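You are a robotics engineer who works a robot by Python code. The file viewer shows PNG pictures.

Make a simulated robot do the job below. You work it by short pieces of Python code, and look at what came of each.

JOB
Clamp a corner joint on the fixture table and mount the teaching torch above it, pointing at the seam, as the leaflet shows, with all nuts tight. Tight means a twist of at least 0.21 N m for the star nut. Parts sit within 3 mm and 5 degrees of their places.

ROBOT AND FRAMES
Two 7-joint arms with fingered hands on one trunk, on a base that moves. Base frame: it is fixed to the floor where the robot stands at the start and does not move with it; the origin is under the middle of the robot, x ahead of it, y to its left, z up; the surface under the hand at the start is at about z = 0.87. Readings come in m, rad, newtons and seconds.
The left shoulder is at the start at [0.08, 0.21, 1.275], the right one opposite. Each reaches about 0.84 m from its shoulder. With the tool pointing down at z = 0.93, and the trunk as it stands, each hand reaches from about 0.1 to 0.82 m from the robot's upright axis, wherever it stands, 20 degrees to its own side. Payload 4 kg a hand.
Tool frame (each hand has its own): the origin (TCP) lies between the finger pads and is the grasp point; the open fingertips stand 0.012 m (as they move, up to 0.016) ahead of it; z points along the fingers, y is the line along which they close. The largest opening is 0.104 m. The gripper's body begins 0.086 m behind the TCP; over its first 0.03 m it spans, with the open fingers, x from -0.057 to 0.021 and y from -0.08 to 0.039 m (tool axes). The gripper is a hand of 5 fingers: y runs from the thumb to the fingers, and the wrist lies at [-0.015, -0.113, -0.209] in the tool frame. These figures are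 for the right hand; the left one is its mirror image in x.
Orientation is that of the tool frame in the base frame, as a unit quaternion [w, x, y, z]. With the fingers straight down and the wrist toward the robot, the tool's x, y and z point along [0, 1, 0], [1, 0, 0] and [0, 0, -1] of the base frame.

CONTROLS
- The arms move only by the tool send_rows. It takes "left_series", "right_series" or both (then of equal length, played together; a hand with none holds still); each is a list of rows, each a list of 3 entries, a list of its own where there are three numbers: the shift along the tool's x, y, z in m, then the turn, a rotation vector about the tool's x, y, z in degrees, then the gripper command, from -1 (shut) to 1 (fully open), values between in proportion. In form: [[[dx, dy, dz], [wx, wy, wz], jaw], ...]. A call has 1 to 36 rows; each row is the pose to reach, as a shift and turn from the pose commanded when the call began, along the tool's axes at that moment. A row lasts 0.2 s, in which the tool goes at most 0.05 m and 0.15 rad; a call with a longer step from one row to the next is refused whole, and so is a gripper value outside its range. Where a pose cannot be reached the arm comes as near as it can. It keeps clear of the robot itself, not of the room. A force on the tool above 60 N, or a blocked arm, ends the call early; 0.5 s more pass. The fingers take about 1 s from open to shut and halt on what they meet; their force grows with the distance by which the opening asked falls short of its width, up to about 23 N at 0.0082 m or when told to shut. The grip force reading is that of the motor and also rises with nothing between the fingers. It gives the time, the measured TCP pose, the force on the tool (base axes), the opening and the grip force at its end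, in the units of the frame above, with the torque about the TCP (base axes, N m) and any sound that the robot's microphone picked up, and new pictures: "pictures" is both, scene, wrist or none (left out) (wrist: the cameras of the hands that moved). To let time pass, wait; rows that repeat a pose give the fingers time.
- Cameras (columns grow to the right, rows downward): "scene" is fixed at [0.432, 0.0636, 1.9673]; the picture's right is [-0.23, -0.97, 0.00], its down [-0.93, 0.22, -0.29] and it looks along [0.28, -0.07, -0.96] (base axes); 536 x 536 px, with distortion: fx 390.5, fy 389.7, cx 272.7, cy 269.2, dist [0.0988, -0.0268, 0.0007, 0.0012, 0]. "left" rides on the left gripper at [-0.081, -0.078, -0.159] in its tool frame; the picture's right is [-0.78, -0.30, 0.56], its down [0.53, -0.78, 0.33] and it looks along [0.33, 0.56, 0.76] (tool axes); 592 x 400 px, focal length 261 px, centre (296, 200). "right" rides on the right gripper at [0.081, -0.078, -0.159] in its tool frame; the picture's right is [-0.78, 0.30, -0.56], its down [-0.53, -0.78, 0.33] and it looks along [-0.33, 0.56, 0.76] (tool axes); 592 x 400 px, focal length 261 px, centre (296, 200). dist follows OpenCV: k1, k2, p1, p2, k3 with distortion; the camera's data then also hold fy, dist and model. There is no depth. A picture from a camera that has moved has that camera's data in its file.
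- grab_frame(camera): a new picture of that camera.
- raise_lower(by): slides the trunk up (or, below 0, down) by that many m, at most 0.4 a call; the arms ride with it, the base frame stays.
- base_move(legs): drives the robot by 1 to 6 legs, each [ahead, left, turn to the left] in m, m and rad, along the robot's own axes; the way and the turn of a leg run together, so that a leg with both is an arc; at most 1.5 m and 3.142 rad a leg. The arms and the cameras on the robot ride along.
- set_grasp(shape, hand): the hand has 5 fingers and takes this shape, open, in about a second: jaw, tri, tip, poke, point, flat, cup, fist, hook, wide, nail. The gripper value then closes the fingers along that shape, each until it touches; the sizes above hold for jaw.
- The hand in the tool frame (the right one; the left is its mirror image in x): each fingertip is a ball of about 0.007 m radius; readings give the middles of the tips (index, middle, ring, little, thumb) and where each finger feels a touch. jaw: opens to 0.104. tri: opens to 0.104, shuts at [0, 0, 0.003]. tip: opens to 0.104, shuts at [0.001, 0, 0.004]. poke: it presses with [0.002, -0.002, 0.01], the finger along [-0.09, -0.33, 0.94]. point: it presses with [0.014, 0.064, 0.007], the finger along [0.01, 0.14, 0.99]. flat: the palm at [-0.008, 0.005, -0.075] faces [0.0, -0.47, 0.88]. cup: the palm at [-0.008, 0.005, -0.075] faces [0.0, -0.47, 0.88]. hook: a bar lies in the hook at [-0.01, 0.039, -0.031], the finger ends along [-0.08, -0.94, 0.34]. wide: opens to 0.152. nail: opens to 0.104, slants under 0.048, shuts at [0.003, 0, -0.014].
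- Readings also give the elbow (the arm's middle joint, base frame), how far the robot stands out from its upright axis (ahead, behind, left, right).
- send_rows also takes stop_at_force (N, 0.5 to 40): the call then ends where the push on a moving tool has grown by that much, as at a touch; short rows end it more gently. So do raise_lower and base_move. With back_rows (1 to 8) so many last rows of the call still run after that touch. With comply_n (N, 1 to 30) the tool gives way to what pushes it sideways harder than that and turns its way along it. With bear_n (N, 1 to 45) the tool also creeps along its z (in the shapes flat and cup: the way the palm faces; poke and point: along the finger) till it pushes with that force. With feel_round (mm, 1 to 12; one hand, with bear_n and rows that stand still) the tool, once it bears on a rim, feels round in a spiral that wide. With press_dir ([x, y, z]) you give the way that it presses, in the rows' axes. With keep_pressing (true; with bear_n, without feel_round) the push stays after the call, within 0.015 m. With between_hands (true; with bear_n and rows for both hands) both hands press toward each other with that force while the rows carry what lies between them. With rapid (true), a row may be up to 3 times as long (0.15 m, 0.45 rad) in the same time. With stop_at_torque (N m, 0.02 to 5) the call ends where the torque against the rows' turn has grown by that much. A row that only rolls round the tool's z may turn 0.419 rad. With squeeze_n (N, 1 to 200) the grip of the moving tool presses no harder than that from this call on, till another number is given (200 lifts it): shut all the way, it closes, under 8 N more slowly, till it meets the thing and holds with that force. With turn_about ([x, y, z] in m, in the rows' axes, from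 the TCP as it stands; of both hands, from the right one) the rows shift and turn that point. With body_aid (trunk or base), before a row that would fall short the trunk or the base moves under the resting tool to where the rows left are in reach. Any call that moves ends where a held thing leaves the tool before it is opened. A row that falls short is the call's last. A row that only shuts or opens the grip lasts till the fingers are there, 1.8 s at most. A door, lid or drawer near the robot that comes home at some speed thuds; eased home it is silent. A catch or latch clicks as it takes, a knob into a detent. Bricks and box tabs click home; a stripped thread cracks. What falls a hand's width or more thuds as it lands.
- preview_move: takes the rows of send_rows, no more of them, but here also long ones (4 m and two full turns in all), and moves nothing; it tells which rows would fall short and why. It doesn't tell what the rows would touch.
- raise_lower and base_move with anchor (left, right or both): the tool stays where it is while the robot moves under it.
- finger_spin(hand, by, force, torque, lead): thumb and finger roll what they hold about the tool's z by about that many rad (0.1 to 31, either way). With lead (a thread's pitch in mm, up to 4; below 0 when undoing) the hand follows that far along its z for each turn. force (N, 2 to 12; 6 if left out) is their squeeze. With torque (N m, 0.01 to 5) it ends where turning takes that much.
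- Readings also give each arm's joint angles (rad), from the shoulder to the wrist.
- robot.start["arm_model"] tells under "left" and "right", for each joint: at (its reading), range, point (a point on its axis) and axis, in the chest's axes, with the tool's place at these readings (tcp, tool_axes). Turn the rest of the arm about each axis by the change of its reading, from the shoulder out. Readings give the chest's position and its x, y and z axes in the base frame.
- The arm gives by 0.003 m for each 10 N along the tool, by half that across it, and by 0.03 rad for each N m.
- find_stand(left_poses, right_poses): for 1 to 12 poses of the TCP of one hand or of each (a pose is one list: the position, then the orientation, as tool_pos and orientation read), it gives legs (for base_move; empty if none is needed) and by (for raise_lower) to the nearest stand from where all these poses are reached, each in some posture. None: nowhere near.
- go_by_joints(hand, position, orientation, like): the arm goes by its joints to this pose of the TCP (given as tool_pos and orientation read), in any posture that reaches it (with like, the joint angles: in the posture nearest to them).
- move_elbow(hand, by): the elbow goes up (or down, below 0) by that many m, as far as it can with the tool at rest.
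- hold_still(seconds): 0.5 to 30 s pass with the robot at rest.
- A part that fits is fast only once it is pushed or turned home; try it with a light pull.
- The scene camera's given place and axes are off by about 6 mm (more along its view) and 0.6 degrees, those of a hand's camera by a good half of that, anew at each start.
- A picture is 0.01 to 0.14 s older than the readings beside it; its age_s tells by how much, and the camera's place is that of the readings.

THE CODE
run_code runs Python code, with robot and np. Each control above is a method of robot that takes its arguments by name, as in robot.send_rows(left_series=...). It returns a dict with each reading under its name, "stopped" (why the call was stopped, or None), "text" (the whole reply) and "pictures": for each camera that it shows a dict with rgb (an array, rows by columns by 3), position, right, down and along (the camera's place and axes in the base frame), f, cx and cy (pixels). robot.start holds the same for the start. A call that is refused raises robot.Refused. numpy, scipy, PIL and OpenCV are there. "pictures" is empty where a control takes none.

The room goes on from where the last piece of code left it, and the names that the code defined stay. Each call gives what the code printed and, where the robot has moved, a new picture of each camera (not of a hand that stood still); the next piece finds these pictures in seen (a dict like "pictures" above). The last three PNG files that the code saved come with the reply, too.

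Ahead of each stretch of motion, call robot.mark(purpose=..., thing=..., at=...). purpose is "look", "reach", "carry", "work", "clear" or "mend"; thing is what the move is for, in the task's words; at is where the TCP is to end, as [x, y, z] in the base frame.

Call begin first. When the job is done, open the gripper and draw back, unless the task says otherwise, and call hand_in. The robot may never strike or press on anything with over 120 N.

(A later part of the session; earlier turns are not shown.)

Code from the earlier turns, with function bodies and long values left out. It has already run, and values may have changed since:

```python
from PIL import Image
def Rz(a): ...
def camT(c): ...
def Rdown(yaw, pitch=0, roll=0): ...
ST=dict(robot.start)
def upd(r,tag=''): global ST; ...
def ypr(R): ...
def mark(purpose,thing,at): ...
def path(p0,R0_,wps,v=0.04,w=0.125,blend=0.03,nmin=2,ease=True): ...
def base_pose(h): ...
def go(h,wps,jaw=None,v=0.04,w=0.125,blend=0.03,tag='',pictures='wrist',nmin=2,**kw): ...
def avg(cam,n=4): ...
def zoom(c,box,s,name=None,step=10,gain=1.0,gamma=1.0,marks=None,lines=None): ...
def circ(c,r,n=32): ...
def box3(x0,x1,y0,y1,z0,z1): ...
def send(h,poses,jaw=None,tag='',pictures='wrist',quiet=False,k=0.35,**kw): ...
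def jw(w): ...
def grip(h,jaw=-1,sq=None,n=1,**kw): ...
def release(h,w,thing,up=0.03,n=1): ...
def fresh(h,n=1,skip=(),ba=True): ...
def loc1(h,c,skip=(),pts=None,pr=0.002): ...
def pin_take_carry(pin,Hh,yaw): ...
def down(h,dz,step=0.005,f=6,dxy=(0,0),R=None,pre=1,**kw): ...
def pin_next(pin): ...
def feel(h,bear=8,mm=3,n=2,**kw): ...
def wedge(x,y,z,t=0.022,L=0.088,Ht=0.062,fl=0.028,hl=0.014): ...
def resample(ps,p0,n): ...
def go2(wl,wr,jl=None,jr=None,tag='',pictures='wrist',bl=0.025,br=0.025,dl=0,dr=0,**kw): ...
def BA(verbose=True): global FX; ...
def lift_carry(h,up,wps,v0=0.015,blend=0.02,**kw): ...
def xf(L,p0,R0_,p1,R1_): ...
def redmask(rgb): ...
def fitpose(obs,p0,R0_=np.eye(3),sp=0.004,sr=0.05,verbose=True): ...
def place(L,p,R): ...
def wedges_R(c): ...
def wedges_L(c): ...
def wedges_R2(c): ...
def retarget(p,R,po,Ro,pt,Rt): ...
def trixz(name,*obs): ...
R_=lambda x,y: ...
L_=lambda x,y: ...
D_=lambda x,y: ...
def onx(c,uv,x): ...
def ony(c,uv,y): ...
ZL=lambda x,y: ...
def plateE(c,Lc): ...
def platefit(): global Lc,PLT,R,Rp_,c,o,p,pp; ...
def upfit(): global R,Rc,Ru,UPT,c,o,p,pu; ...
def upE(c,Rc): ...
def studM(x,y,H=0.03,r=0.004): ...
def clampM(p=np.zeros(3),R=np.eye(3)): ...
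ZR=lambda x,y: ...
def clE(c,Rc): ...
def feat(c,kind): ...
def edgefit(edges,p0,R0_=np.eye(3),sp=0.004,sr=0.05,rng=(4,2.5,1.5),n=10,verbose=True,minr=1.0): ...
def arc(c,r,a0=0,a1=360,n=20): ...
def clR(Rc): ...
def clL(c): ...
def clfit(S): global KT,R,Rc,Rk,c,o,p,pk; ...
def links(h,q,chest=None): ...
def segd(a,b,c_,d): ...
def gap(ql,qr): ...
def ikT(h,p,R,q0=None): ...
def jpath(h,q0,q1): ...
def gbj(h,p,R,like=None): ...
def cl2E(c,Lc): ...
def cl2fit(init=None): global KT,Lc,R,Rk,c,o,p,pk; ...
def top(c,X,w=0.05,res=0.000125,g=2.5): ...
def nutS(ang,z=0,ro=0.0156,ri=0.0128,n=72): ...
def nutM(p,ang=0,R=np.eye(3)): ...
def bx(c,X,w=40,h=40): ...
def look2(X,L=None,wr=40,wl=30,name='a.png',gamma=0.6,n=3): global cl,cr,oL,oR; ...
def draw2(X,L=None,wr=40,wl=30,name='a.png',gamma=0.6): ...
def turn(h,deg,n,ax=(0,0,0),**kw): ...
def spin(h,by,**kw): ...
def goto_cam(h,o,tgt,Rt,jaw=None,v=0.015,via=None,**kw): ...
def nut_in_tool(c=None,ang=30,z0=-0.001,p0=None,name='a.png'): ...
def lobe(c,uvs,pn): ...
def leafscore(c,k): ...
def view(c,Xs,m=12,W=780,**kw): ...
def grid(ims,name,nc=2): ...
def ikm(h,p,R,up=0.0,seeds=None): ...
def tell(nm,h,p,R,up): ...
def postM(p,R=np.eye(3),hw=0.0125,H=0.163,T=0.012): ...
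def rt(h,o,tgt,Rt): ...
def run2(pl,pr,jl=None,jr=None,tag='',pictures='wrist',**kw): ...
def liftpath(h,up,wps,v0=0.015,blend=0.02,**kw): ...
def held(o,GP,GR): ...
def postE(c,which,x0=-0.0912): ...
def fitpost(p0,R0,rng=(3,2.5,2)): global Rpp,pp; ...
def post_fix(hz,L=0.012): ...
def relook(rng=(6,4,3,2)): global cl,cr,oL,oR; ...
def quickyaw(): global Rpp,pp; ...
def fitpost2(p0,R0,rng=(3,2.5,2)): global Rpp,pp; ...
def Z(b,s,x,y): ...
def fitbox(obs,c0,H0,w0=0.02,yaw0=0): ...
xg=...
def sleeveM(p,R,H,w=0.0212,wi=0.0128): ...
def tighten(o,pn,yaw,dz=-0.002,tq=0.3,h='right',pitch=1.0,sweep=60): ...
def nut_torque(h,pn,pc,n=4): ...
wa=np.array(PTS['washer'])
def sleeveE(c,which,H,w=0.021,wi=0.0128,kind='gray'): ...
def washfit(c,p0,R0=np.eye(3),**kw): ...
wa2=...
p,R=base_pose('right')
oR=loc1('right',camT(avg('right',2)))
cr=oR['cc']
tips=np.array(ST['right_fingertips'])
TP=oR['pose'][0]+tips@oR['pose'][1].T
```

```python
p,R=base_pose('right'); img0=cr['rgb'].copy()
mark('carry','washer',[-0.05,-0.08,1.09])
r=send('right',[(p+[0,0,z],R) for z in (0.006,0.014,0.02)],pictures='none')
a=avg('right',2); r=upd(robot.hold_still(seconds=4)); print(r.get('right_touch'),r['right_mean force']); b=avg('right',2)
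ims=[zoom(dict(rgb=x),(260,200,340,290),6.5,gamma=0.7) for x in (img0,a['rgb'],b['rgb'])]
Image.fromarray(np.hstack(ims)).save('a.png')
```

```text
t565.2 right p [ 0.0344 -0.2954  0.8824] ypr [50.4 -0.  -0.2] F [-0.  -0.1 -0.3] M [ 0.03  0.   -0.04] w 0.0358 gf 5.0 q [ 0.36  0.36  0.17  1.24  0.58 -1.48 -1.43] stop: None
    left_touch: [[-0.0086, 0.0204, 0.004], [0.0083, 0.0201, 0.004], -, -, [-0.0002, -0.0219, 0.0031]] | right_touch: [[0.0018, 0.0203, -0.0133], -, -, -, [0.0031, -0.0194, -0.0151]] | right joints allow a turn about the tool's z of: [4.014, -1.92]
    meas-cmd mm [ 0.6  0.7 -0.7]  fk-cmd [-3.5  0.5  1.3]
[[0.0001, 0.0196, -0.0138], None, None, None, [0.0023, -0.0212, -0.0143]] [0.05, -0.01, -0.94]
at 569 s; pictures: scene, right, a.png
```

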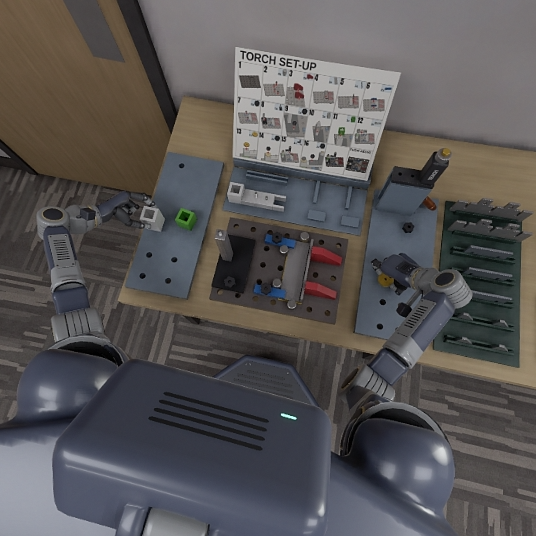

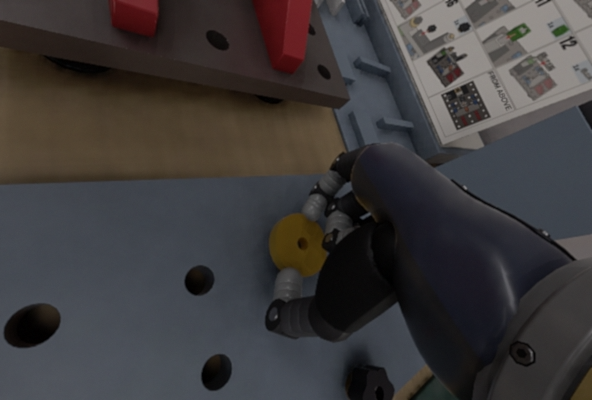

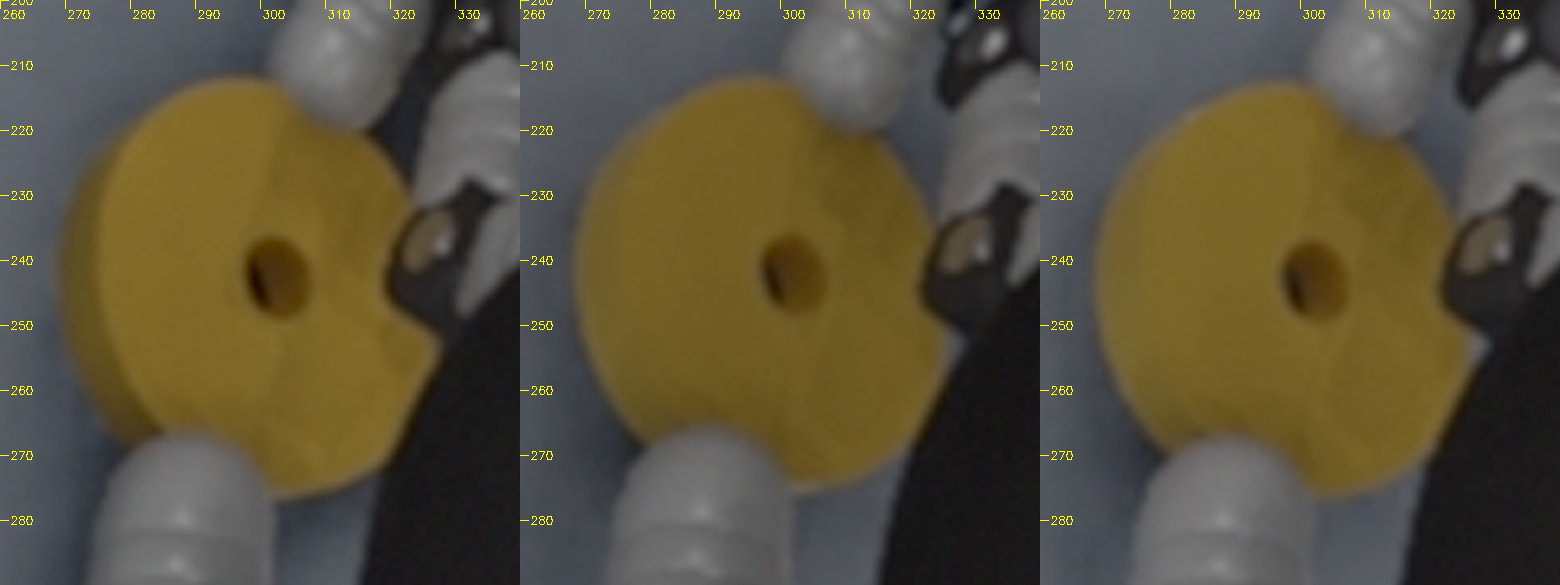

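```python
oL=loc1('left',camT(avg('left',3))); cl=oL['cc']
g0=oL['pose'][0]+[-0.0012,-0.003,0.0215]
ws,Rws=edgefit(sleeveE(cl,'t+x t+y t-y t-x i-x i+x i-y i+y v--',0.07),g0,np.eye(3),sp=[0.003,0.003,0.001],sr=0.02)
Lw=sleeveM(ws,Rws,0.07); grid([view(cl,np.vstack(Lw),m=25,gamma=0.9,lines=Lw)],'b.png',1)
def inhand(o,p,R): return o['pose'][1].T@(p-o['pose'][0]), o['pose'][1].T@R
GP,GR=inhand(oL,ws,Rws); print(GP)
def tool_for(pt,Rt,GP,GR): R=Rt@GR.T; return pt-R@GP,R
RP=Rz(np.radians(-0.6)); PT=np.array([0.0021,0.1497,1.0815])
q,Rq=tool_for(PT+[0,0,0.07+0.014],RP,GP,GR); q,Rq=rt('left',oL,q,Rq); print(q,ypr(Rq))
p,R=base_pose('left')
pl=path(p,R,[(np.array([p[0]-0.012,p[1]-0.03,1.08]),R),(q+[0.008,0.07,0.04],Rq),(q+[0,0,0.045],Rq),(q+[0,0,0.022],Rq),(q,Rq)],blend=0.02,v=0.035)
p,R=base_pose('right'); Ro=Rdown(52,0,0)
pr=path(p,R,[(p+[-0.005,0.01,0.1],R),(np.array([-0.025,-0.19,1.09]),Ro),(np.array([-0.05,-0.08,1.115]),Ro)],blend=0.04,v=0.03)
print(len(pl),len(pr))
mark('carry','white sleeve',[0.002,0.153,0.968])
r=run2(pl,pr)
relook()
def postT(R=RP,hw=0.0122): return place(box3(-hw,hw,-hw,hw,-0.163,0)+[circ([0,0,0.023],0.004)],PT,R)
ws,Rws=held(oL,GP,GR); Lw=sleeveM(ws,Rws,0.07); print(ws-PT)
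grid([view(cl,np.vstack(Lw),m=25,gamma=0.9,lines=Lw+postT()),view(cr,np.vstack(Lw+[circ(PT-[0,0,0.03],0.02)]),m=10,gamma=0.8,lines=Lw+postT())],'a.png')
```

```text
loc1 n=4 [0.0716 0.3874 0.9351] [ -0.06   1.88 -46.72] d [-0.3  0.7  0.3  0.2  0.1 -0.4]
edgefit [0.0693 0.3837 0.9564] rot deg [ 1.1  -0.67  0.07] sd [0.3 0.2 0.5] [0.5 0.3 0.3] res [(10, -0.0), (10, -0.1), (10, 0.0), (9, -0.0), (10, 0.2), (10, -0.1), (10, -0.1), (10, 0.1), (10, -0.1)]
(233, 179, 384, 330) 5.166
[-0.0181 -0.0016 -0.0119]
[0.006  0.1527 1.145 ] [ -0.7136   1.3157 -47.8888]
15 15
t572.7 left p [0.0042 0.1537 1.1431] ypr [ -0.7   1.1 -48.1] F [-0.7 -0.3 -1.7] M [-0.02 -0.03  0.  ] w 0.0362 gf 11.9 q [ 1.15  0.39 -0.86  2.    1.09 -1.45  0.4 ] stop: None
    left_touch: [[-0.0092, 0.0202, 0.004], [0.008, 0.0193, 0.0027], -, -, [0.0001, -0.0217, 0.0031]] | right_touch: [[-0.0001, 0.0187, -0.0124], -, -, -, [0.0014, -0.0204, -0.0141]] | left joints allow a turn about the tool's z of: [3.316, -2.967] | right joints allow a turn about the tool's z of: [4.189, -3.316]
    meas-cmd mm [-1.8  1.1 -1.9]
t572.7 right p [-0.049  -0.0821  1.1147] ypr [52.   0.2  0.1] F [ 0.2  0.4 -0.5] M [ 0.    0.01 -0.02] w 0.0357 gf 4.7 q [-0.07  0.4  -0.06  2.1   0.51 -1.96 -0.46] stop: None
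    left_touch: [[-0.0092, 0.0202, 0.004], [0.008, 0.0193, 0.0027], -, -, [0.0001, -0.0217, 0.0031]] | right_touch: [[-0.0001, 0.0187, -0.0124], -, -, -, [0.0014, -0.0204, -0.0141]] | left joints allow a turn about the tool's z of: [3.316, -2.967] | right joints allow a turn about the tool's z of: [4.189, -3.316]
    meas-cmd mm [ 1.  -2.1 -0.3]
  loc1 n=10 [-0.0494 -0.0812  1.1134] [52.11  0.1   0.18] d [ 0.3 -1.2  0.7  0.2 -0.5  0.2]
  loc1 n=6 [0.0052 0.1534 1.1434] [ -0.6    1.06 -47.95] d [-0.1  1.   0.2  0.3  0.4  0.2]
[0.001  0.0004 0.0832]
(233, 179, 384, 330) 5.166
(204, -68, 360, 88) 5.0
at 573 s; pictures: scene, right, left, b.png, a.png
```

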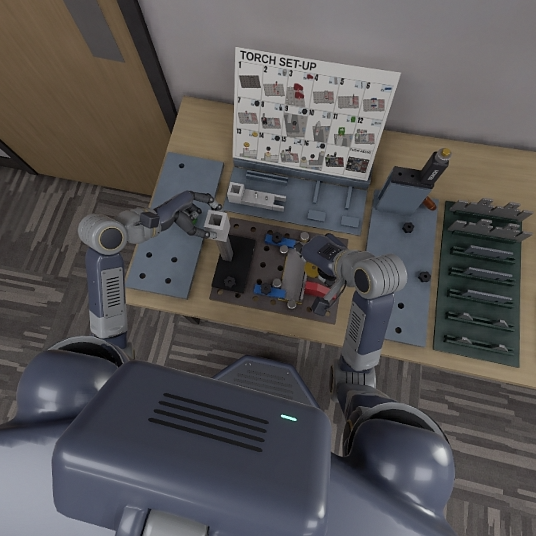

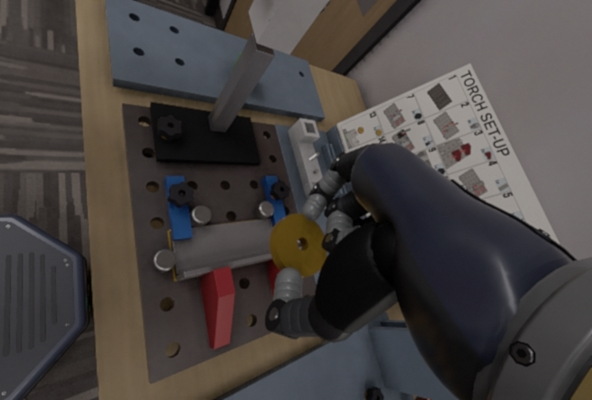

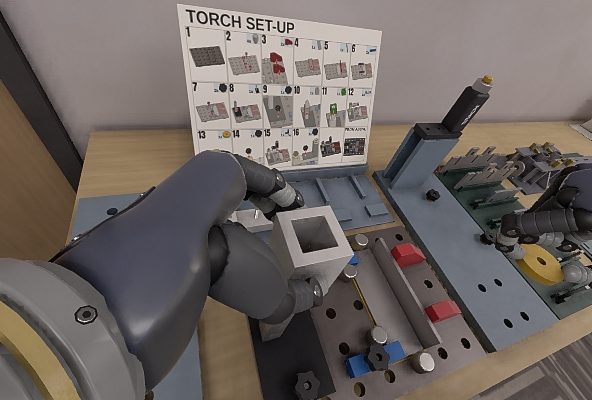

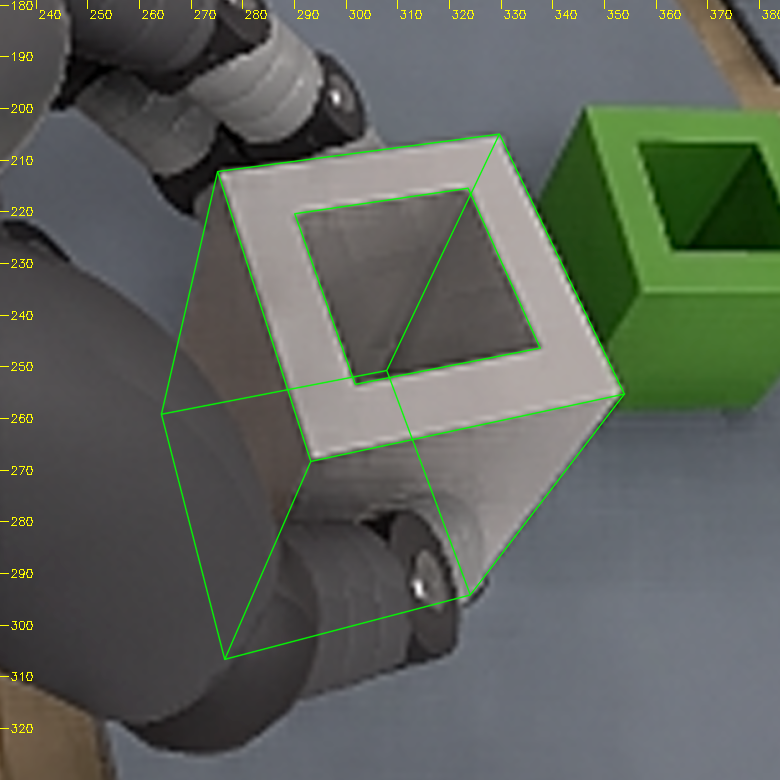

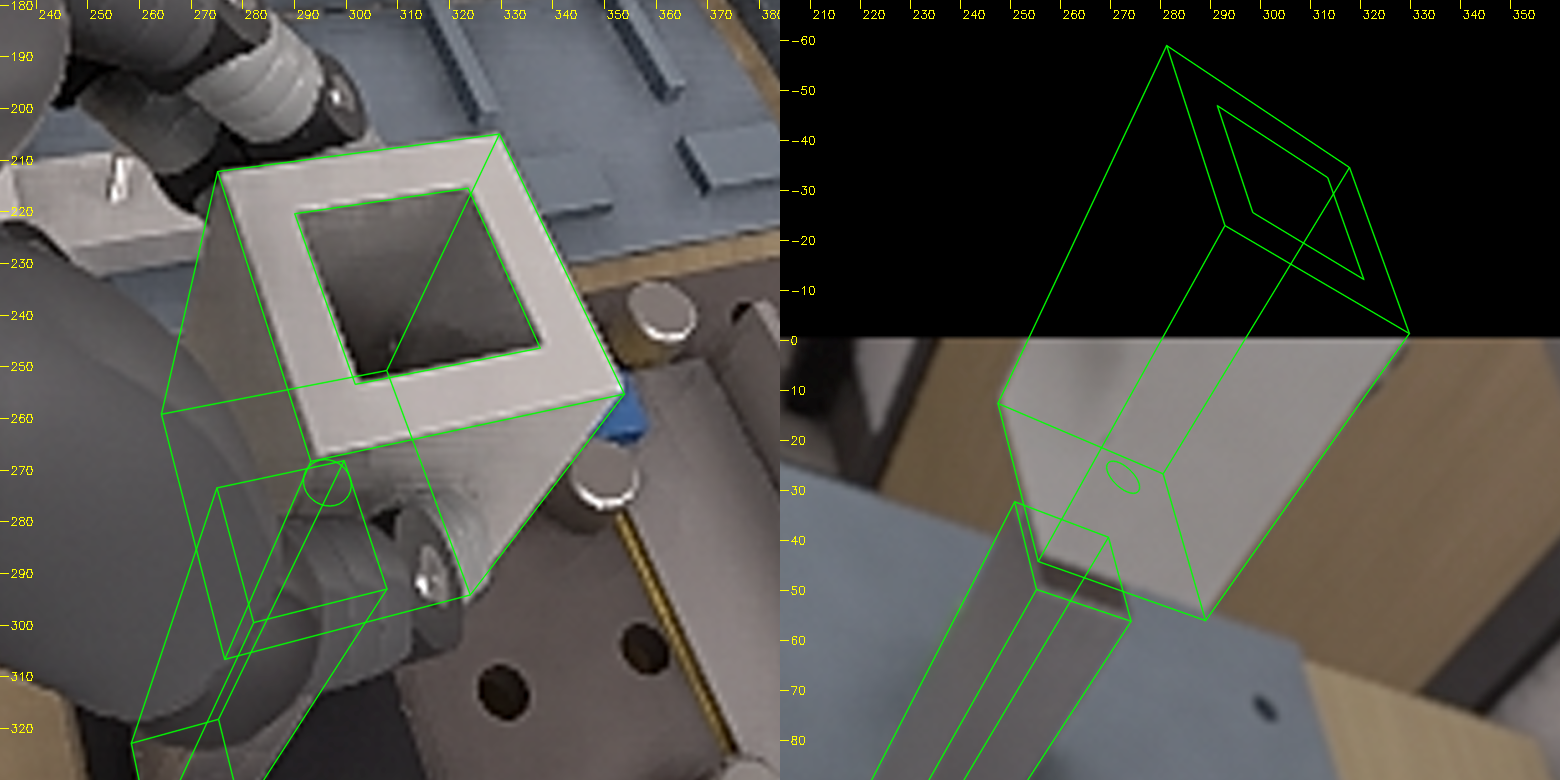

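```python
def postTE(c,which,hw=0.0122,z0=-0.14,z1=-0.012):
    E={'v-+':([-hw,hw,z0],[-hw,hw,z1]),'v+-':([hw,-hw,z0],[hw,-hw,z1]),'v--':([-hw,-hw,z0],[-hw,-hw,z1]),'t-y':([-hw,-hw,0],[hw,-hw,0]),'r-y':([-hw,-hw,-0.163],[hw,-hw,-0.163]),'r-x':([-hw,-hw,-0.163],[-hw,hw,-0.163])}
    return [(c,'gray')+E[k] for k in which.split()]
pt,Rt=edgefit(postTE(cr,'v-+ v+- t-y r-y'),PT,RP,sp=[0.001,0.0003,0.002],sr=[0.002,0.002,0.002],rng=(2.5,2))
def sl_fit(ws,Rws,H,z0=-0.07,extra='',kind='gray'):
    w=0.021
    Er=[(cr,kind,[-w,w,-H],[-w,w,-H+0.012]),(cr,kind,[w,-w,-H],[w,-w,-H+0.04])]+sleeveE(cr,'b-y b-x'+extra,H,kind=kind)
    return edgefit(sleeveE(cl,'t+x t+y t-y t-x i-x i+x i-y i+y v--',H,kind=kind)+Er,ws,Rws,sp=0.003,sr=0.02,rng=(3,2.5,2))
ws,Rws=sl_fit(ws,Rws,0.07)
print('bottom - post top',np.round((ws+Rws@[0,0,-0.07]-pt)*1000,1))
Lw=sleeveM(ws,Rws,0.07); PT0=PT.copy()
grid([view(cl,np.vstack(Lw),m=25,gamma=0.9,lines=Lw),view(cr,circ(PT+[0,0,0.01],0.035),m=10,gamma=0.8,lines=Lw+place(box3(-0.0122,0.0122,-0.0122,0.0122,-0.163,0),pt,Rt))],'a.png')
```

```text
edgefit [0.0022 0.1496 1.083 ] rot deg [-0.17  0.   -0.6 ] sd [0.3 0.3 0.3] [0.1 0.1 0.1] res [(10, 0.1), (10, -0.0), (10, 0.2), (10, -0.1)]
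edgefit [0.0028 0.1502 1.1659] rot deg [0.38 0.09 0.18] sd [0.1 0.1 0.1] [0.2 0.1 0.2] res [(10, 0.1), (10, -0.2), (10, 0.1), (9, -0.2), (10, -0.0), (10, 0.2), (10, 0.0), (10, 0.1), (10, 0.2), (9, -0.1), (10, -0.0), (10, 0.2), (10, -0.2)]
bottom - post top [ 0.6  1.1 12.8]
(232, 179, 384, 331) 5.132
(226, -1, 302, 75) 10.263
at 573 s; pictures: a.png
```

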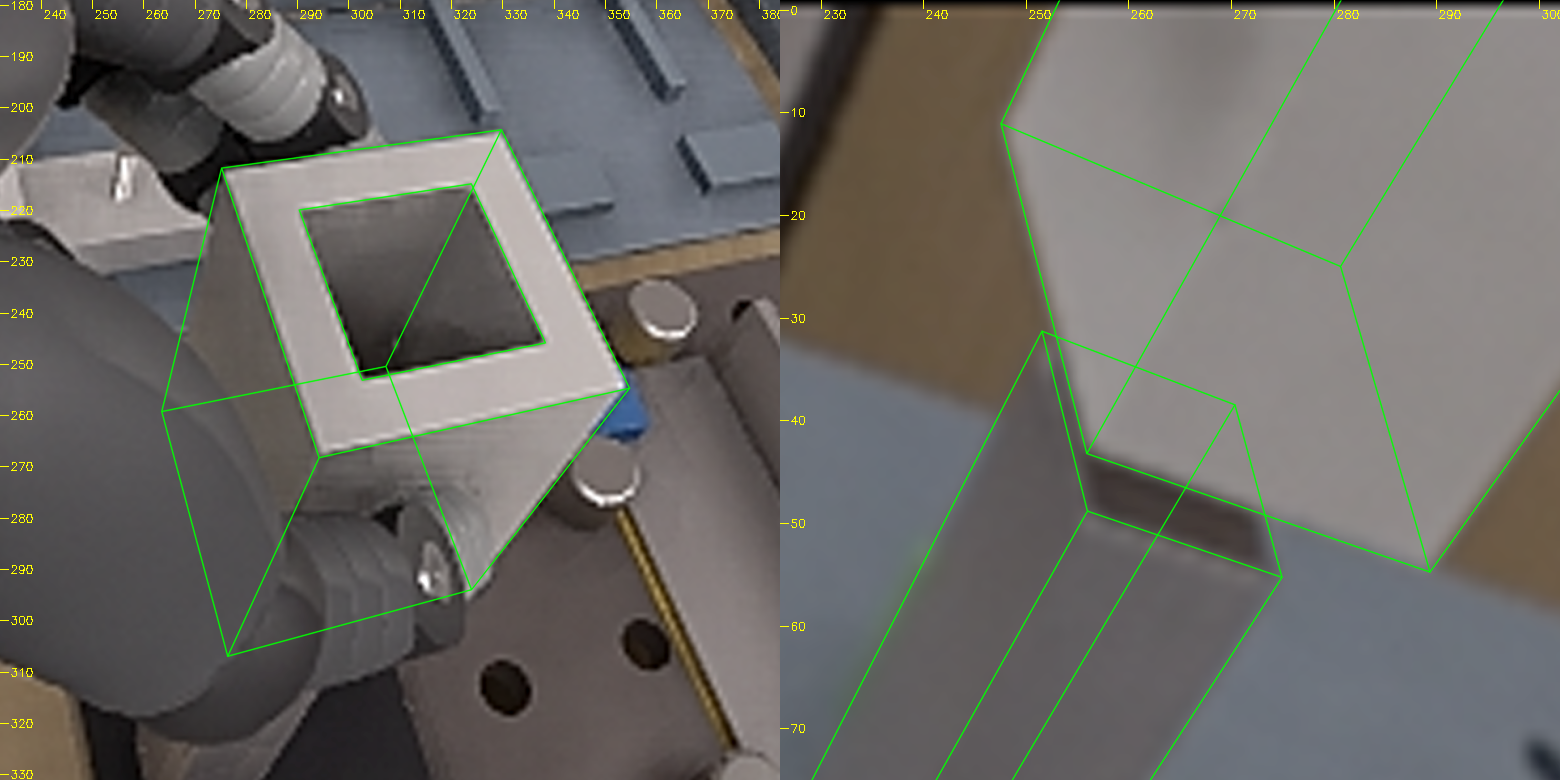

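```python
PT=np.array([0.0021,0.1497,1.0826])
def part_fix(h,o,pp,Rp,pt,Rt,k=1.0):
    pc,Rc=o['pose']; D=Rt@Rp.T; p,R=base_pose(h)
    return p+k*((pt+D@(pc-pp))-pc), D@R
q,Rq=part_fix('left',oL,ws,Rws,np.array([pt[0],pt[1],ws[2]]),RP)
ps=[(q-[0,0,z],Rq) for z in (0.003,0.007,0.010,0.013,0.016,0.02,0.025,0.03)]
r=send('left',ps,stop_at_force=4,pictures='none')
z0=oL['pose'][0].copy(); relook(); ws=ws+oL['pose'][0]-z0
ws,Rws=sl_fit(ws,Rws,0.07); print('bottom - post top',np.round((ws+Rws@[0,0,-0.07]-PT)*1000,1))
Lw=sleeveM(ws,Rws,0.07)
grid([view(cl,np.vstack(Lw),m=25,gamma=0.9,lines=Lw),view(cr,np.vstack(Lw+[circ(oR['pose'][0],0.02)]),m=10,gamma=0.8,lines=Lw+postT())],'a.png')
```

```text
t574.7 left p [0.0041 0.1522 1.1128] ypr [ -1.3   1.  -48. ] F [ 0.8 -0.5 -1.1] M [ 0.01 -0.07  0.05] w 0.0361 gf 11.6 q [ 1.2   0.3  -0.9   1.96  1.06 -1.43  0.28] stop: None
    left_touch: [[-0.009, 0.0206, 0.0036], [0.0084, 0.0198, 0.0028], -, -, [-0.0004, -0.0217, 0.0032]] | right_touch: [[0.0, 0.0201, -0.0122], -, -, -, [0.0021, -0.0203, -0.0137]] | left joints allow a turn about the tool's z of: [3.142, -2.618]
    meas-cmd mm [-0.6 -0.1 -1.5]  fk-cmd [-2.6  1.9  1. ]
  loc1 n=8 [-0.0502 -0.081   1.1137] [52.09  0.17  0.24] d [ 0.3 -1.1  0.5 -0.2 -0.7 -0.4]
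  loc1 n=9 [0.0041 0.152  1.1133] [ -1.32   1.16 -48.  ] d [-0.1  0.4 -0.4 -0.1  0.2  1. ]
edgefit [0.0016 0.1483 1.1355] rot deg [ 1.58 -0.73 -0.36] sd [0.1 0.1 0.2] [0.2 0.1 0.2] res [(9, 0.3), (10, -0.2), (10, 0.1), (10, -0.2), (10, -0.0), (10, 0.2), (10, -0.0), (10, 0.2), (8, 0.1), (10, -0.2), (10, -0.0), (10, 0.2), (10, -0.2)]
bottom - post top [  0.4   0.6 -17.1]
(232, 179, 383, 330) 5.166
(115, -33, 434, 286) 2.445
at 575 s; pictures: scene, left, a.png
```

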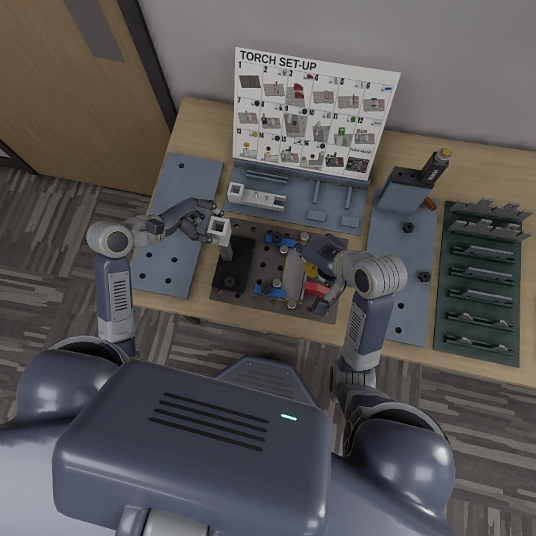

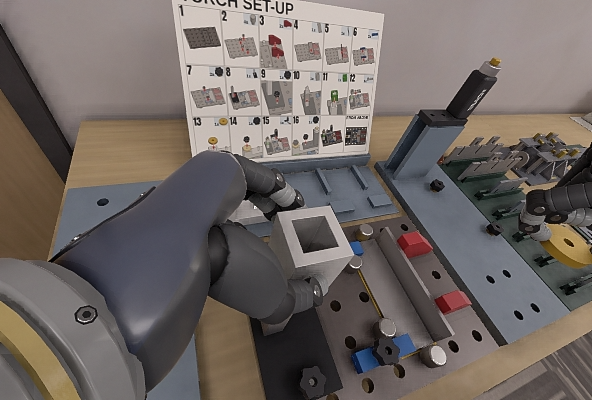

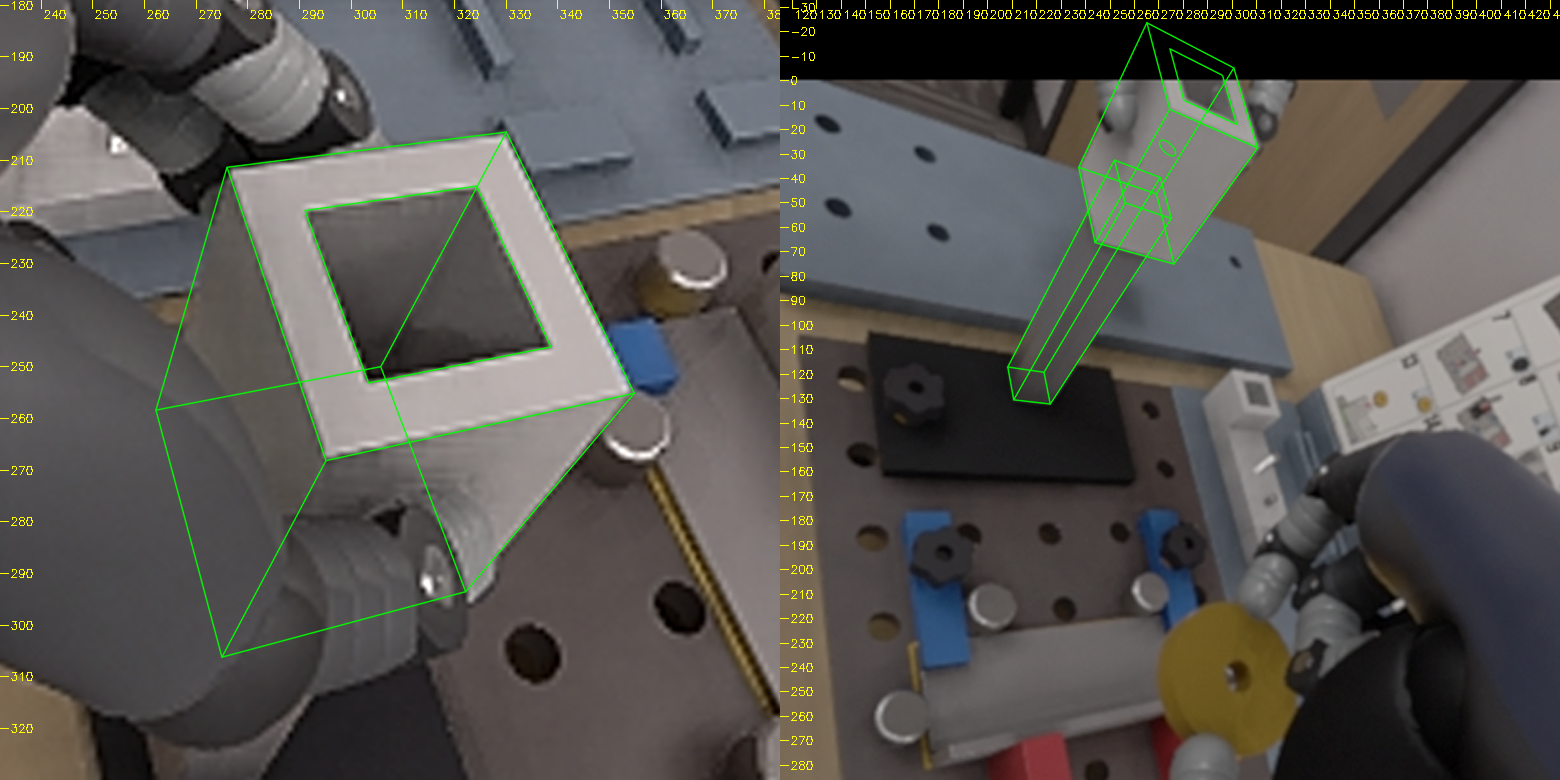

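```python
p,R=base_pose('left'); dz=(ws+Rws@[0,0,-0.07])[2]-0.9186
zs=list(np.linspace(0.008,dz-0.006,14))+[dz-0.002,dz+0.001,dz+0.004]
ps=[(p+np.array([0.0004,0.0010,0])*min(1,(k+1)/3)-[0,0,z],R) for k,z in enumerate(zs)]
r=send('left',ps,stop_at_force=7,pictures='none')
z0=oL['pose'][0].copy(); relook(); ws=ws+oL['pose'][0]-z0; print(ws)
Lw=sleeveM(np.array([PT[0],PT[1],0.9886]),RP,0.07)
WI=[img0,b['rgb']]
def wchk(): return zoom(cr,(260,200,340,280),6.5,gamma=0.7,lines=None)
grid([view(cl,np.vstack(Lw),m=45,W=520,gamma=0.9,lines=Lw),view(cr,np.vstack(Lw),m=10,W=520,gamma=0.8,lines=Lw),wchk()],'a.png',3)
```

```text
t581.4 left p [0.0057 0.1539 0.9659] ypr [ -1.4   1.1 -48.2] F [-1.3 -1.2  3.9] M [-0.   -0.02 -0.01] w 0.035 gf 12.0 q [ 1.26  0.02 -0.86  1.61  1.   -1.28 -0.26] stop: None
    left_touch: [[-0.009, 0.0207, 0.0045], [0.0091, 0.0206, 0.004], -, -, [0.0, -0.0223, 0.0026]] | right_touch: [[0.0004, 0.0196, -0.0141], -, -, -, [0.0015, -0.021, -0.0147]] | left joints allow a turn about the tool's z of: [2.618, -3.142]
    meas-cmd mm [0.7 0.6 3.1]  fk-cmd [-3.3 -0.4  3.5]
  loc1 n=9 [-0.0507 -0.0814  1.113 ] [52.11  0.16  0.23] d [ 0.3 -1.   0.9 -0.5 -0.2  0.1]
  loc1 n=6 [0.0048 0.1534 0.9654] [ -1.3    1.2  -48.15] d [-1.   0.6 -0.1 -0.1  1.1 -0.4]
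[0.0024 0.1498 0.9877]
(213, 158, 405, 350) 2.708
(187, 70, 263, 146) 6.842
at 581 s; pictures: scene, left, a.png
```

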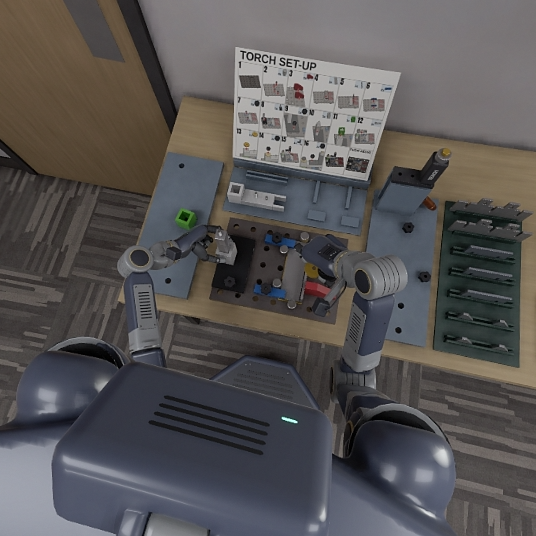

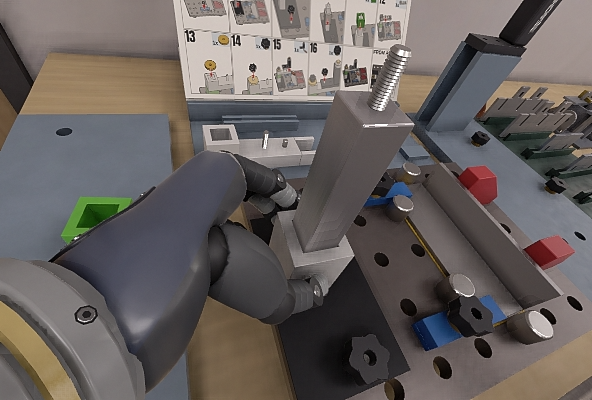

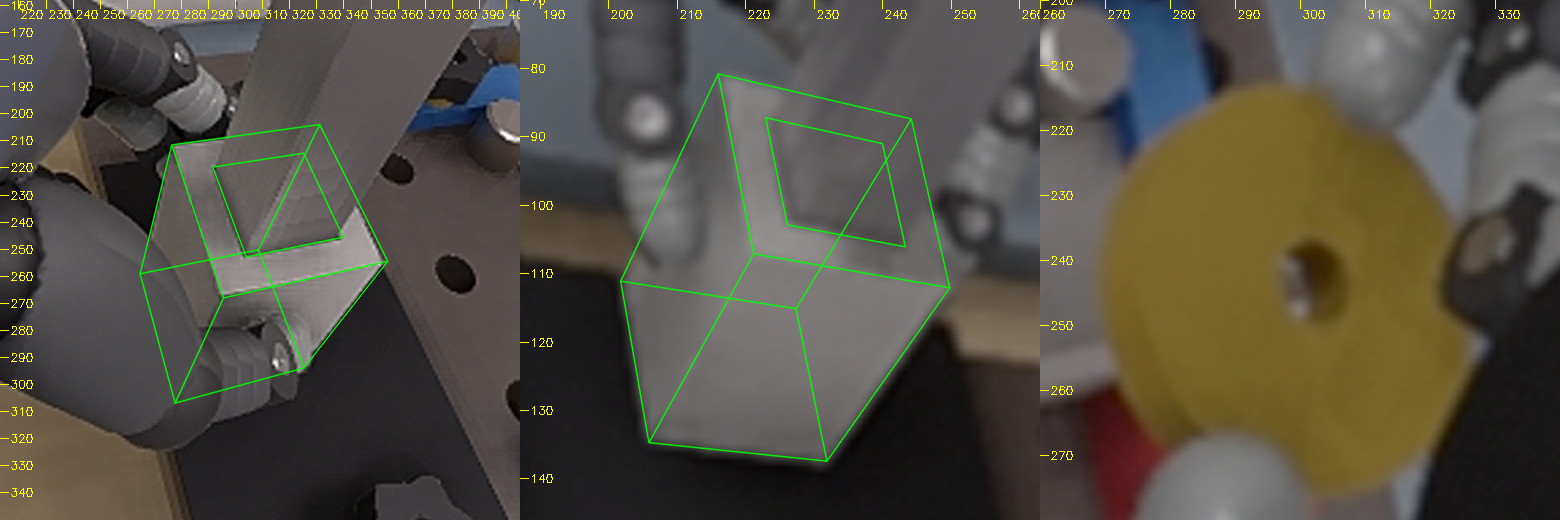

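```python
VL1=cl
release('left',0.064,'white sleeve',up=0.0)
p,R=base_pose('left'); GS=xg[:3].copy(); Rg=Rdown(np.degrees(xg[3]),2,-47)
tg=GS+Rz(xg[3])@[0.001,0.003,-0.016]
mark('reach','green sleeve',tg)
r=go('left',[(p+[0,0.035,0.004],R),(p+[0.004,0.065,0.008],R),(tg+[-0.015,-0.008,0.068],Rg),(tg+[0,0,0.04],Rg),(tg,Rg)],v=0.03,blend=0.02,pictures='none')
oL=loc1('left',camT(avg('left',3))); cl=oL['cc']
gs,Rgs=edgefit(sleeveE(cl,'t+x t+y t-y t-x i-x i+x i-y i+y v--',0.044,kind='G'),GS,Rz(xg[3]),sp=[0.003,0.003,0.001],sr=[0.003,0.003,0.03])
Lw=sleeveM(gs,Rgs,0.044); print(oL['pose'][0]-gs)
grid([view(cl,np.vstack(Lw),m=45,gamma=0.9,lines=Lw)],'a.png',1)
```

```text
t587.6 left p [0.1004 0.3051 0.8977] ypr [-10.7   2.4 -47.2] F [-0.4 -0.3 -1.6] M [0.02 0.01 0.01] w 0.0661 gf 0.0 q [ 0.81  0.77 -0.63  0.46  1.56 -1.27 -0.85] stop: None
    right_touch: [[-0.0003, 0.0197, -0.013], -, -, -, [0.0023, -0.0202, -0.0146]] | left joints allow a turn about the tool's z of: [0.175, -2.094]
    meas-cmd mm [-0.2  0.7 -1.2]  fk-cmd [-1.5  1.3  0.8]
  loc1 n=4 [0.1003 0.3051 0.8983] [-10.84   2.27 -47.01] d [-0.4 -0.   0.2 -0.1  0.2  0.2]
edgefit [0.0992 0.3014 0.9151] rot deg [ -0.01   0.07 -11.07] sd [0.2 0.2 0.3] [0.2 0.2 0.3] res [(10, 0.0), (10, -0.1), (10, 0.1), (10, -0.0), (10, 0.0), (10, -0.1), (10, -0.0), (10, 0.2), (8, 0.2)]
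[ 0.0011  0.0037 -0.0168]
(220, 161, 398, 339) 4.382
at 588 s; pictures: scene, left, a.png
```

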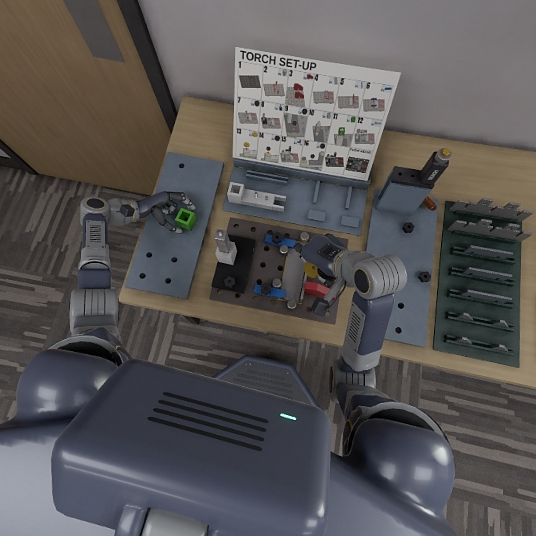

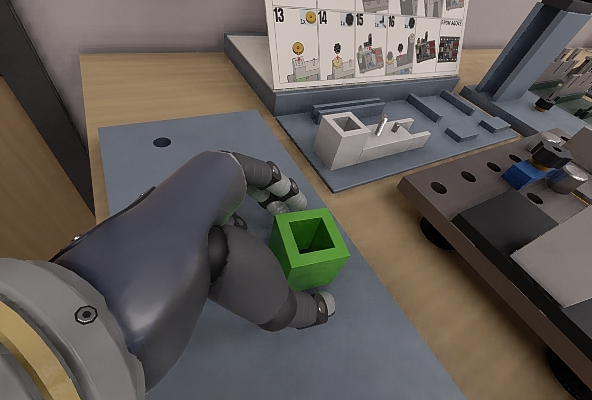

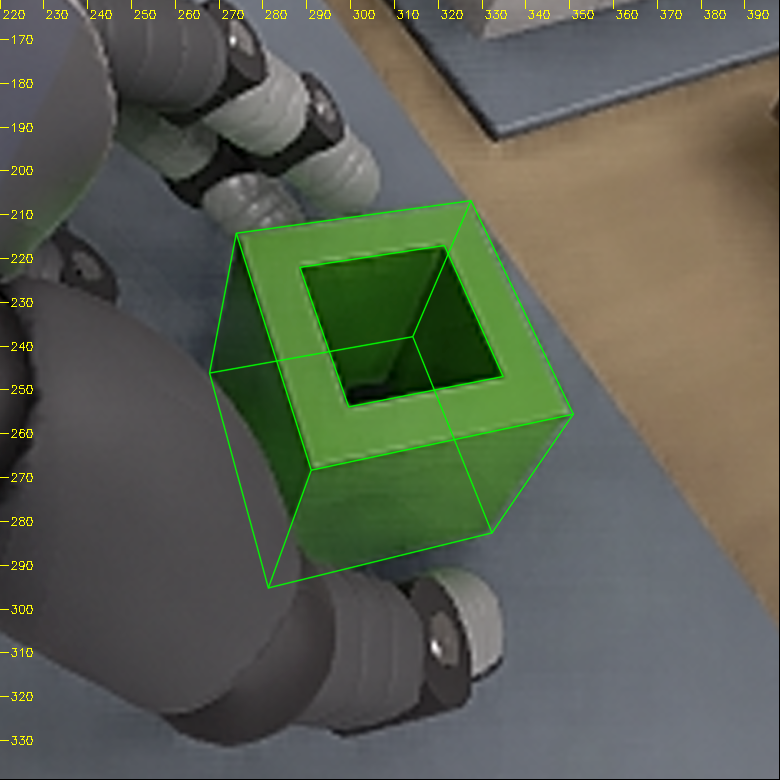

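```python
VL2=cl
r=grip('left',-1,sq=12,pictures='none')
oL=loc1('left',camT(avg('left',3))); cl=oL['cc']
gs,Rgs=edgefit(sleeveE(cl,'t+x t+y t-y t-x i-x i+x i-y i+y v--',0.044,kind='G'),gs,Rgs,sp=[0.003,0.003,0.001],sr=[0.01,0.01,0.05])
GP,GR=inhand(oL,gs,Rgs)
q,Rq=tool_for(PT+[0,0,0.044+0.012],RP,GP,GR); q,Rq=rt('left',oL,q,Rq); print(q,ypr(Rq))
p,R=base_pose('left')
mark('carry','green sleeve',[0.003,0.153,1.016])
r=lift_carry('left',0.025,[(np.array([p[0]-0.015,p[1]-0.005,1.05]),Rdown(-7,2,-47)),(q+[0.02,0.07,0.042],Rq),(q+[0,0,0.045],Rq),(q+[0,0,0.022],Rq),(q,Rq)],v0=0.02,blend=0.02,pictures='none')
relook(); ws,Rws=held(oL,GP,GR)
def sl_fit(ws,Rws,H,extra='',kind='gray'):
    w=0.021
    Er=[(cr,kind,[-w,w,-H],[-w,w,-H+0.012]),(cr,kind,[w,-w,-H],[w,-w,-H+0.04])]+sleeveE(cr,'b-y b-x'+extra,H,kind=kind)
    return edgefit(sleeveE(cl,'t+x t+y t-y t-x i-x i+x i-y i+y v--',H,kind='G' if kind=='green' else kind)+Er,ws,Rws,sp=0.003,sr=0.02,rng=(3,2.5,2))
pt,Rt=edgefit(postTE(cr,'v-+ v+- t-y',z0=-0.08),PT,RP,sp=[0.001,0.0003,0.002],sr=[0.002,0.002,0.002],rng=(2.5,2))
ws,Rws=sl_fit(ws,Rws,0.044,kind='green'); print('bottom - post top',np.round((ws+Rws@[0,0,-0.044]-pt)*1000,1))
Lw=sleeveM(ws,Rws,0.044)
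grid([view(cl,np.vstack(Lw),m=25,W=520,gamma=0.9,lines=Lw),view(cr,circ(PT+[0,0,0.02],0.04),m=10,W=520,gamma=0.8,lines=Lw+postT()),wchk()],'a.png',3)
```

```text
t590.0 left p [0.1001 0.3053 0.8975] ypr [-10.7   2.3 -47.1] F [-0.3  0.7 -0.3] M [-0.    0.03  0.  ] w 0.036 gf 11.9 q [ 0.81  0.77 -0.63  0.46  1.55 -1.27 -0.84] stop: None
    left_mean force: [-0.01, -0.1, 0.03] | left_touch: [[-0.0081, 0.0202, 0.0045], [0.0074, 0.02, 0.0038], -, -, [0.0001, -0.0222, 0.0033]] | right_mean force: [-0.06, -0.01, -1.04] | right_touch: [[-0.0001, 0.0198, -0.0127], -, -, -, [0.002, -0.0209, -0.0135]] | left joints allow a turn about the tool's z of: [0.175, -2.094]
    meas-cmd mm [-0.4  0.6 -1. ]  fk-cmd [-1.6  1.2  0.8]
    tips [[-0.0097, 0.0247, 0.0036], [0.0083, 0.025, 0.0038], [0.0249, -0.0065, -0.0644], [0.0357, -0.0073, -0.0701], [-0.0003, -0.0272, 0.0027]]
  loc1 n=4 [0.0998 0.3054 0.8978] [-10.83   2.2  -47.02] d [-0.5  0.3  0.4 -0.1  0.2  0.6]
edgefit [0.097  0.3017 0.9151] rot deg [ -0.01  -0.17 -11.31] sd [0.2 0.2 0.4] [0.4 0.3 0.3] res [(8, -0.1), (10, -0.2), (10, 0.1), (10, 0.0), (10, 0.1), (10, -0.1), (10, -0.1), (10, 0.1), (10, 0.0)]
[0.0048 0.1534 1.1218] [ -0.044    1.9907 -47.0767]
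t593.4 left p [0.0052 0.1513 1.1227] ypr [ -0.4   2.1 -47.1] F [ 0.5 -0.1 -1.1] M [-0.02  0.02 -0.02] w 0.0371 gf 11.6 q [ 1.2   0.31 -0.91  1.99  1.04 -1.42  0.31] stop: None
    left_touch: [[-0.0081, 0.0204, 0.0041], [0.0095, 0.0204, 0.003], -, -, [-0.0007, -0.0219, 0.0039]] | right_touch: [[-0.0001, 0.0196, -0.0132], -, -, -, [0.0022, -0.0208, -0.0141]] | left joints allow a turn about the tool's z of: [3.316, -3.142]
    meas-cmd mm [ 0.3 -2.   0.9]  fk-cmd [-4.   0.2  1.8]
  loc1 n=8 [-0.0499 -0.0812  1.1131] [52.12  0.17  0.25] d [-0.  -0.7  1.2  0.2 -0.4 -0.8]
  loc1 n=7 [0.004  0.1517 1.1218] [ -0.24   2.06 -47.03] d [-1.2  0.9  0.7  0.3  0.9 -0.2]
edgefit [0.0026 0.1498 1.0829] rot deg [-0.   -0.02 -0.61] sd [0.3 0.3 0.3] [0.1 0.1 0.1] res [(10, -0.2), (10, 0.2), (10, 0.1)]
edgefit [0.0021 0.1478 1.1398] rot deg [0.89 0.43 0.75] sd [0.1 0.1 0.1] [0.3 0.2 0.3] res [(10, -0.1), (10, -0.2), (10, -0.0), (10, -0.1), (10, 0.1), (10, 0.1), (10, -0.1), (10, 0.2), (10, -0.1), (6, 0.7), (10, 0.1), (10, -0.2), (10, -0.3)]
bottom - post top [-0.8 -1.3 12.9]
(239, 182, 378, 321) 3.741
(226, -14, 311, 71) 6.118
at 593 s; pictures: scene, left, a.png
```

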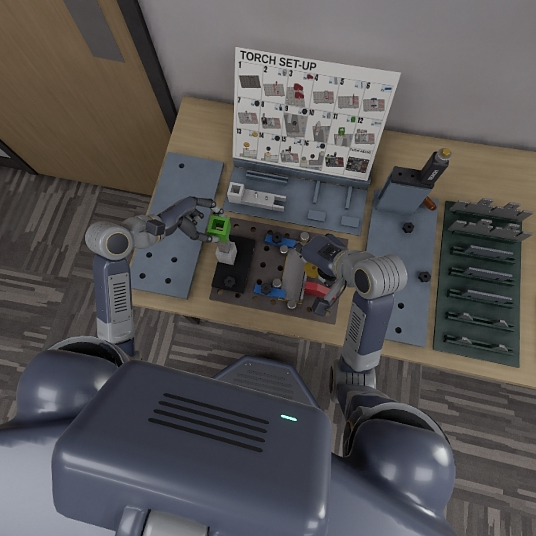

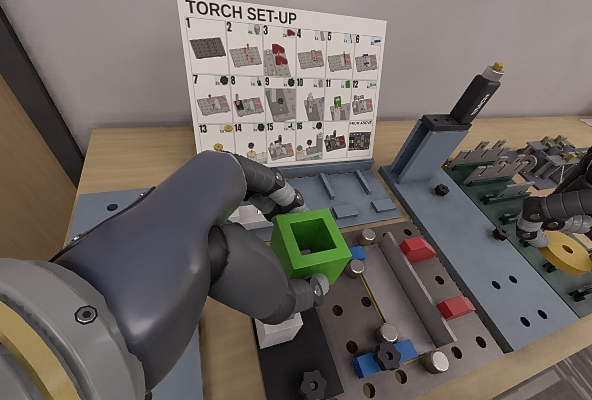

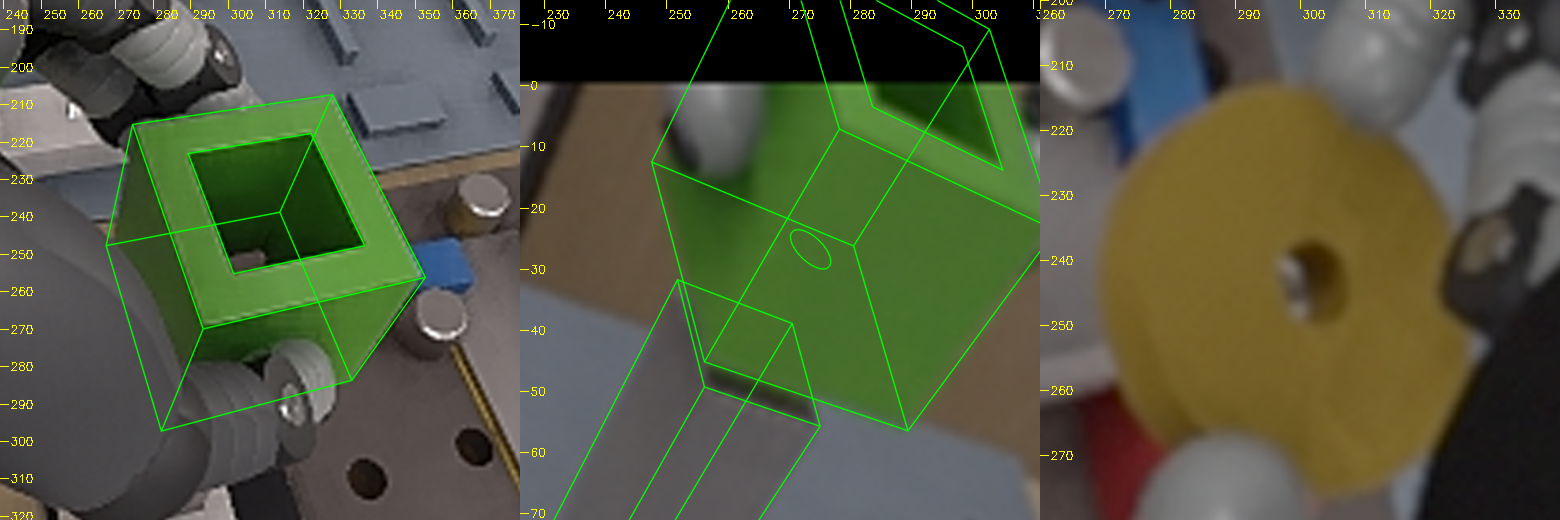

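```python
q,Rq=part_fix('left',oL,ws,Rws,np.array([pt[0]-0.0002,pt[1],ws[2]]),RP)
dz=(ws+Rws@[0,0,-0.044])[2]-0.9886
zs=[0.003,0.007,0.010,0.013,0.016,0.02]+list(np.linspace(0.028,dz-0.006,8))+[dz-0.002,dz+0.001,dz+0.004]
r=send('left',[(q-[0,0,z],Rq) for z in zs],stop_at_force=5,pictures='none')
z0=oL['pose'][0].copy(); relook(); ws=ws+oL['pose'][0]-z0; print(ws)
Lw=sleeveM(np.array([PT[0],PT[1],1.0326]),RP,0.044)
grid([view(cl,np.vstack(Lw),m=45,W=520,gamma=0.9,lines=Lw),view(cr,np.vstack(Lw),m=20,W=520,gamma=0.8,lines=Lw),wchk()],'a.png',3)
```

```text
t599.2 left p [0.0045 0.1537 1.0149] ypr [ -1.4   2.3 -47.8] F [-1.6  0.5 -0.2] M [0.   0.07 0.03] w 0.0362 gf 12.1 q [ 1.27  0.06 -0.88  1.75  0.99 -1.34 -0.13] stop: stopped in row 17 (left hand): the force on the tool changed by as much as was asked; the commanded pose now lies on the row's line, as far along as the tool got
    left_touch: [[-0.0106, 0.0197, 0.004], [0.0082, 0.0203, 0.0047], -, -, [-0.0002, -0.0217, 0.0032]] | right_touch: [[-0.0011, 0.0204, -0.0131], -, -, -, [0.0026, -0.0211, -0.014]] | left joints allow a turn about the tool's z of: [2.967, -2.793] | stopped in row 17 (left hand): the force on the tool changed by as much as was asked; the commanded pose now lies on the row's line, as far along as the tool got
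    meas-cmd mm [-1.  -0.6  4. ]  fk-cmd [-3.5  0.4  7.1]
  loc1 n=8 [-0.0502 -0.0817  1.1128] [52.15  0.23  0.34] d [ 0.8 -0.9  1.  -0.9  0.8  1.8]
  loc1 n=9 [0.0048 0.1537 1.0154] [ -1.4    2.3  -47.73] d [-0.1  0.5 -0.5 -0.   0.2  0.5]
[0.0029 0.1498 1.0334]
(220, 163, 399, 342) 2.905
(191, 36, 286, 131) 5.474
at 599 s; pictures: scene, left, a.png
```

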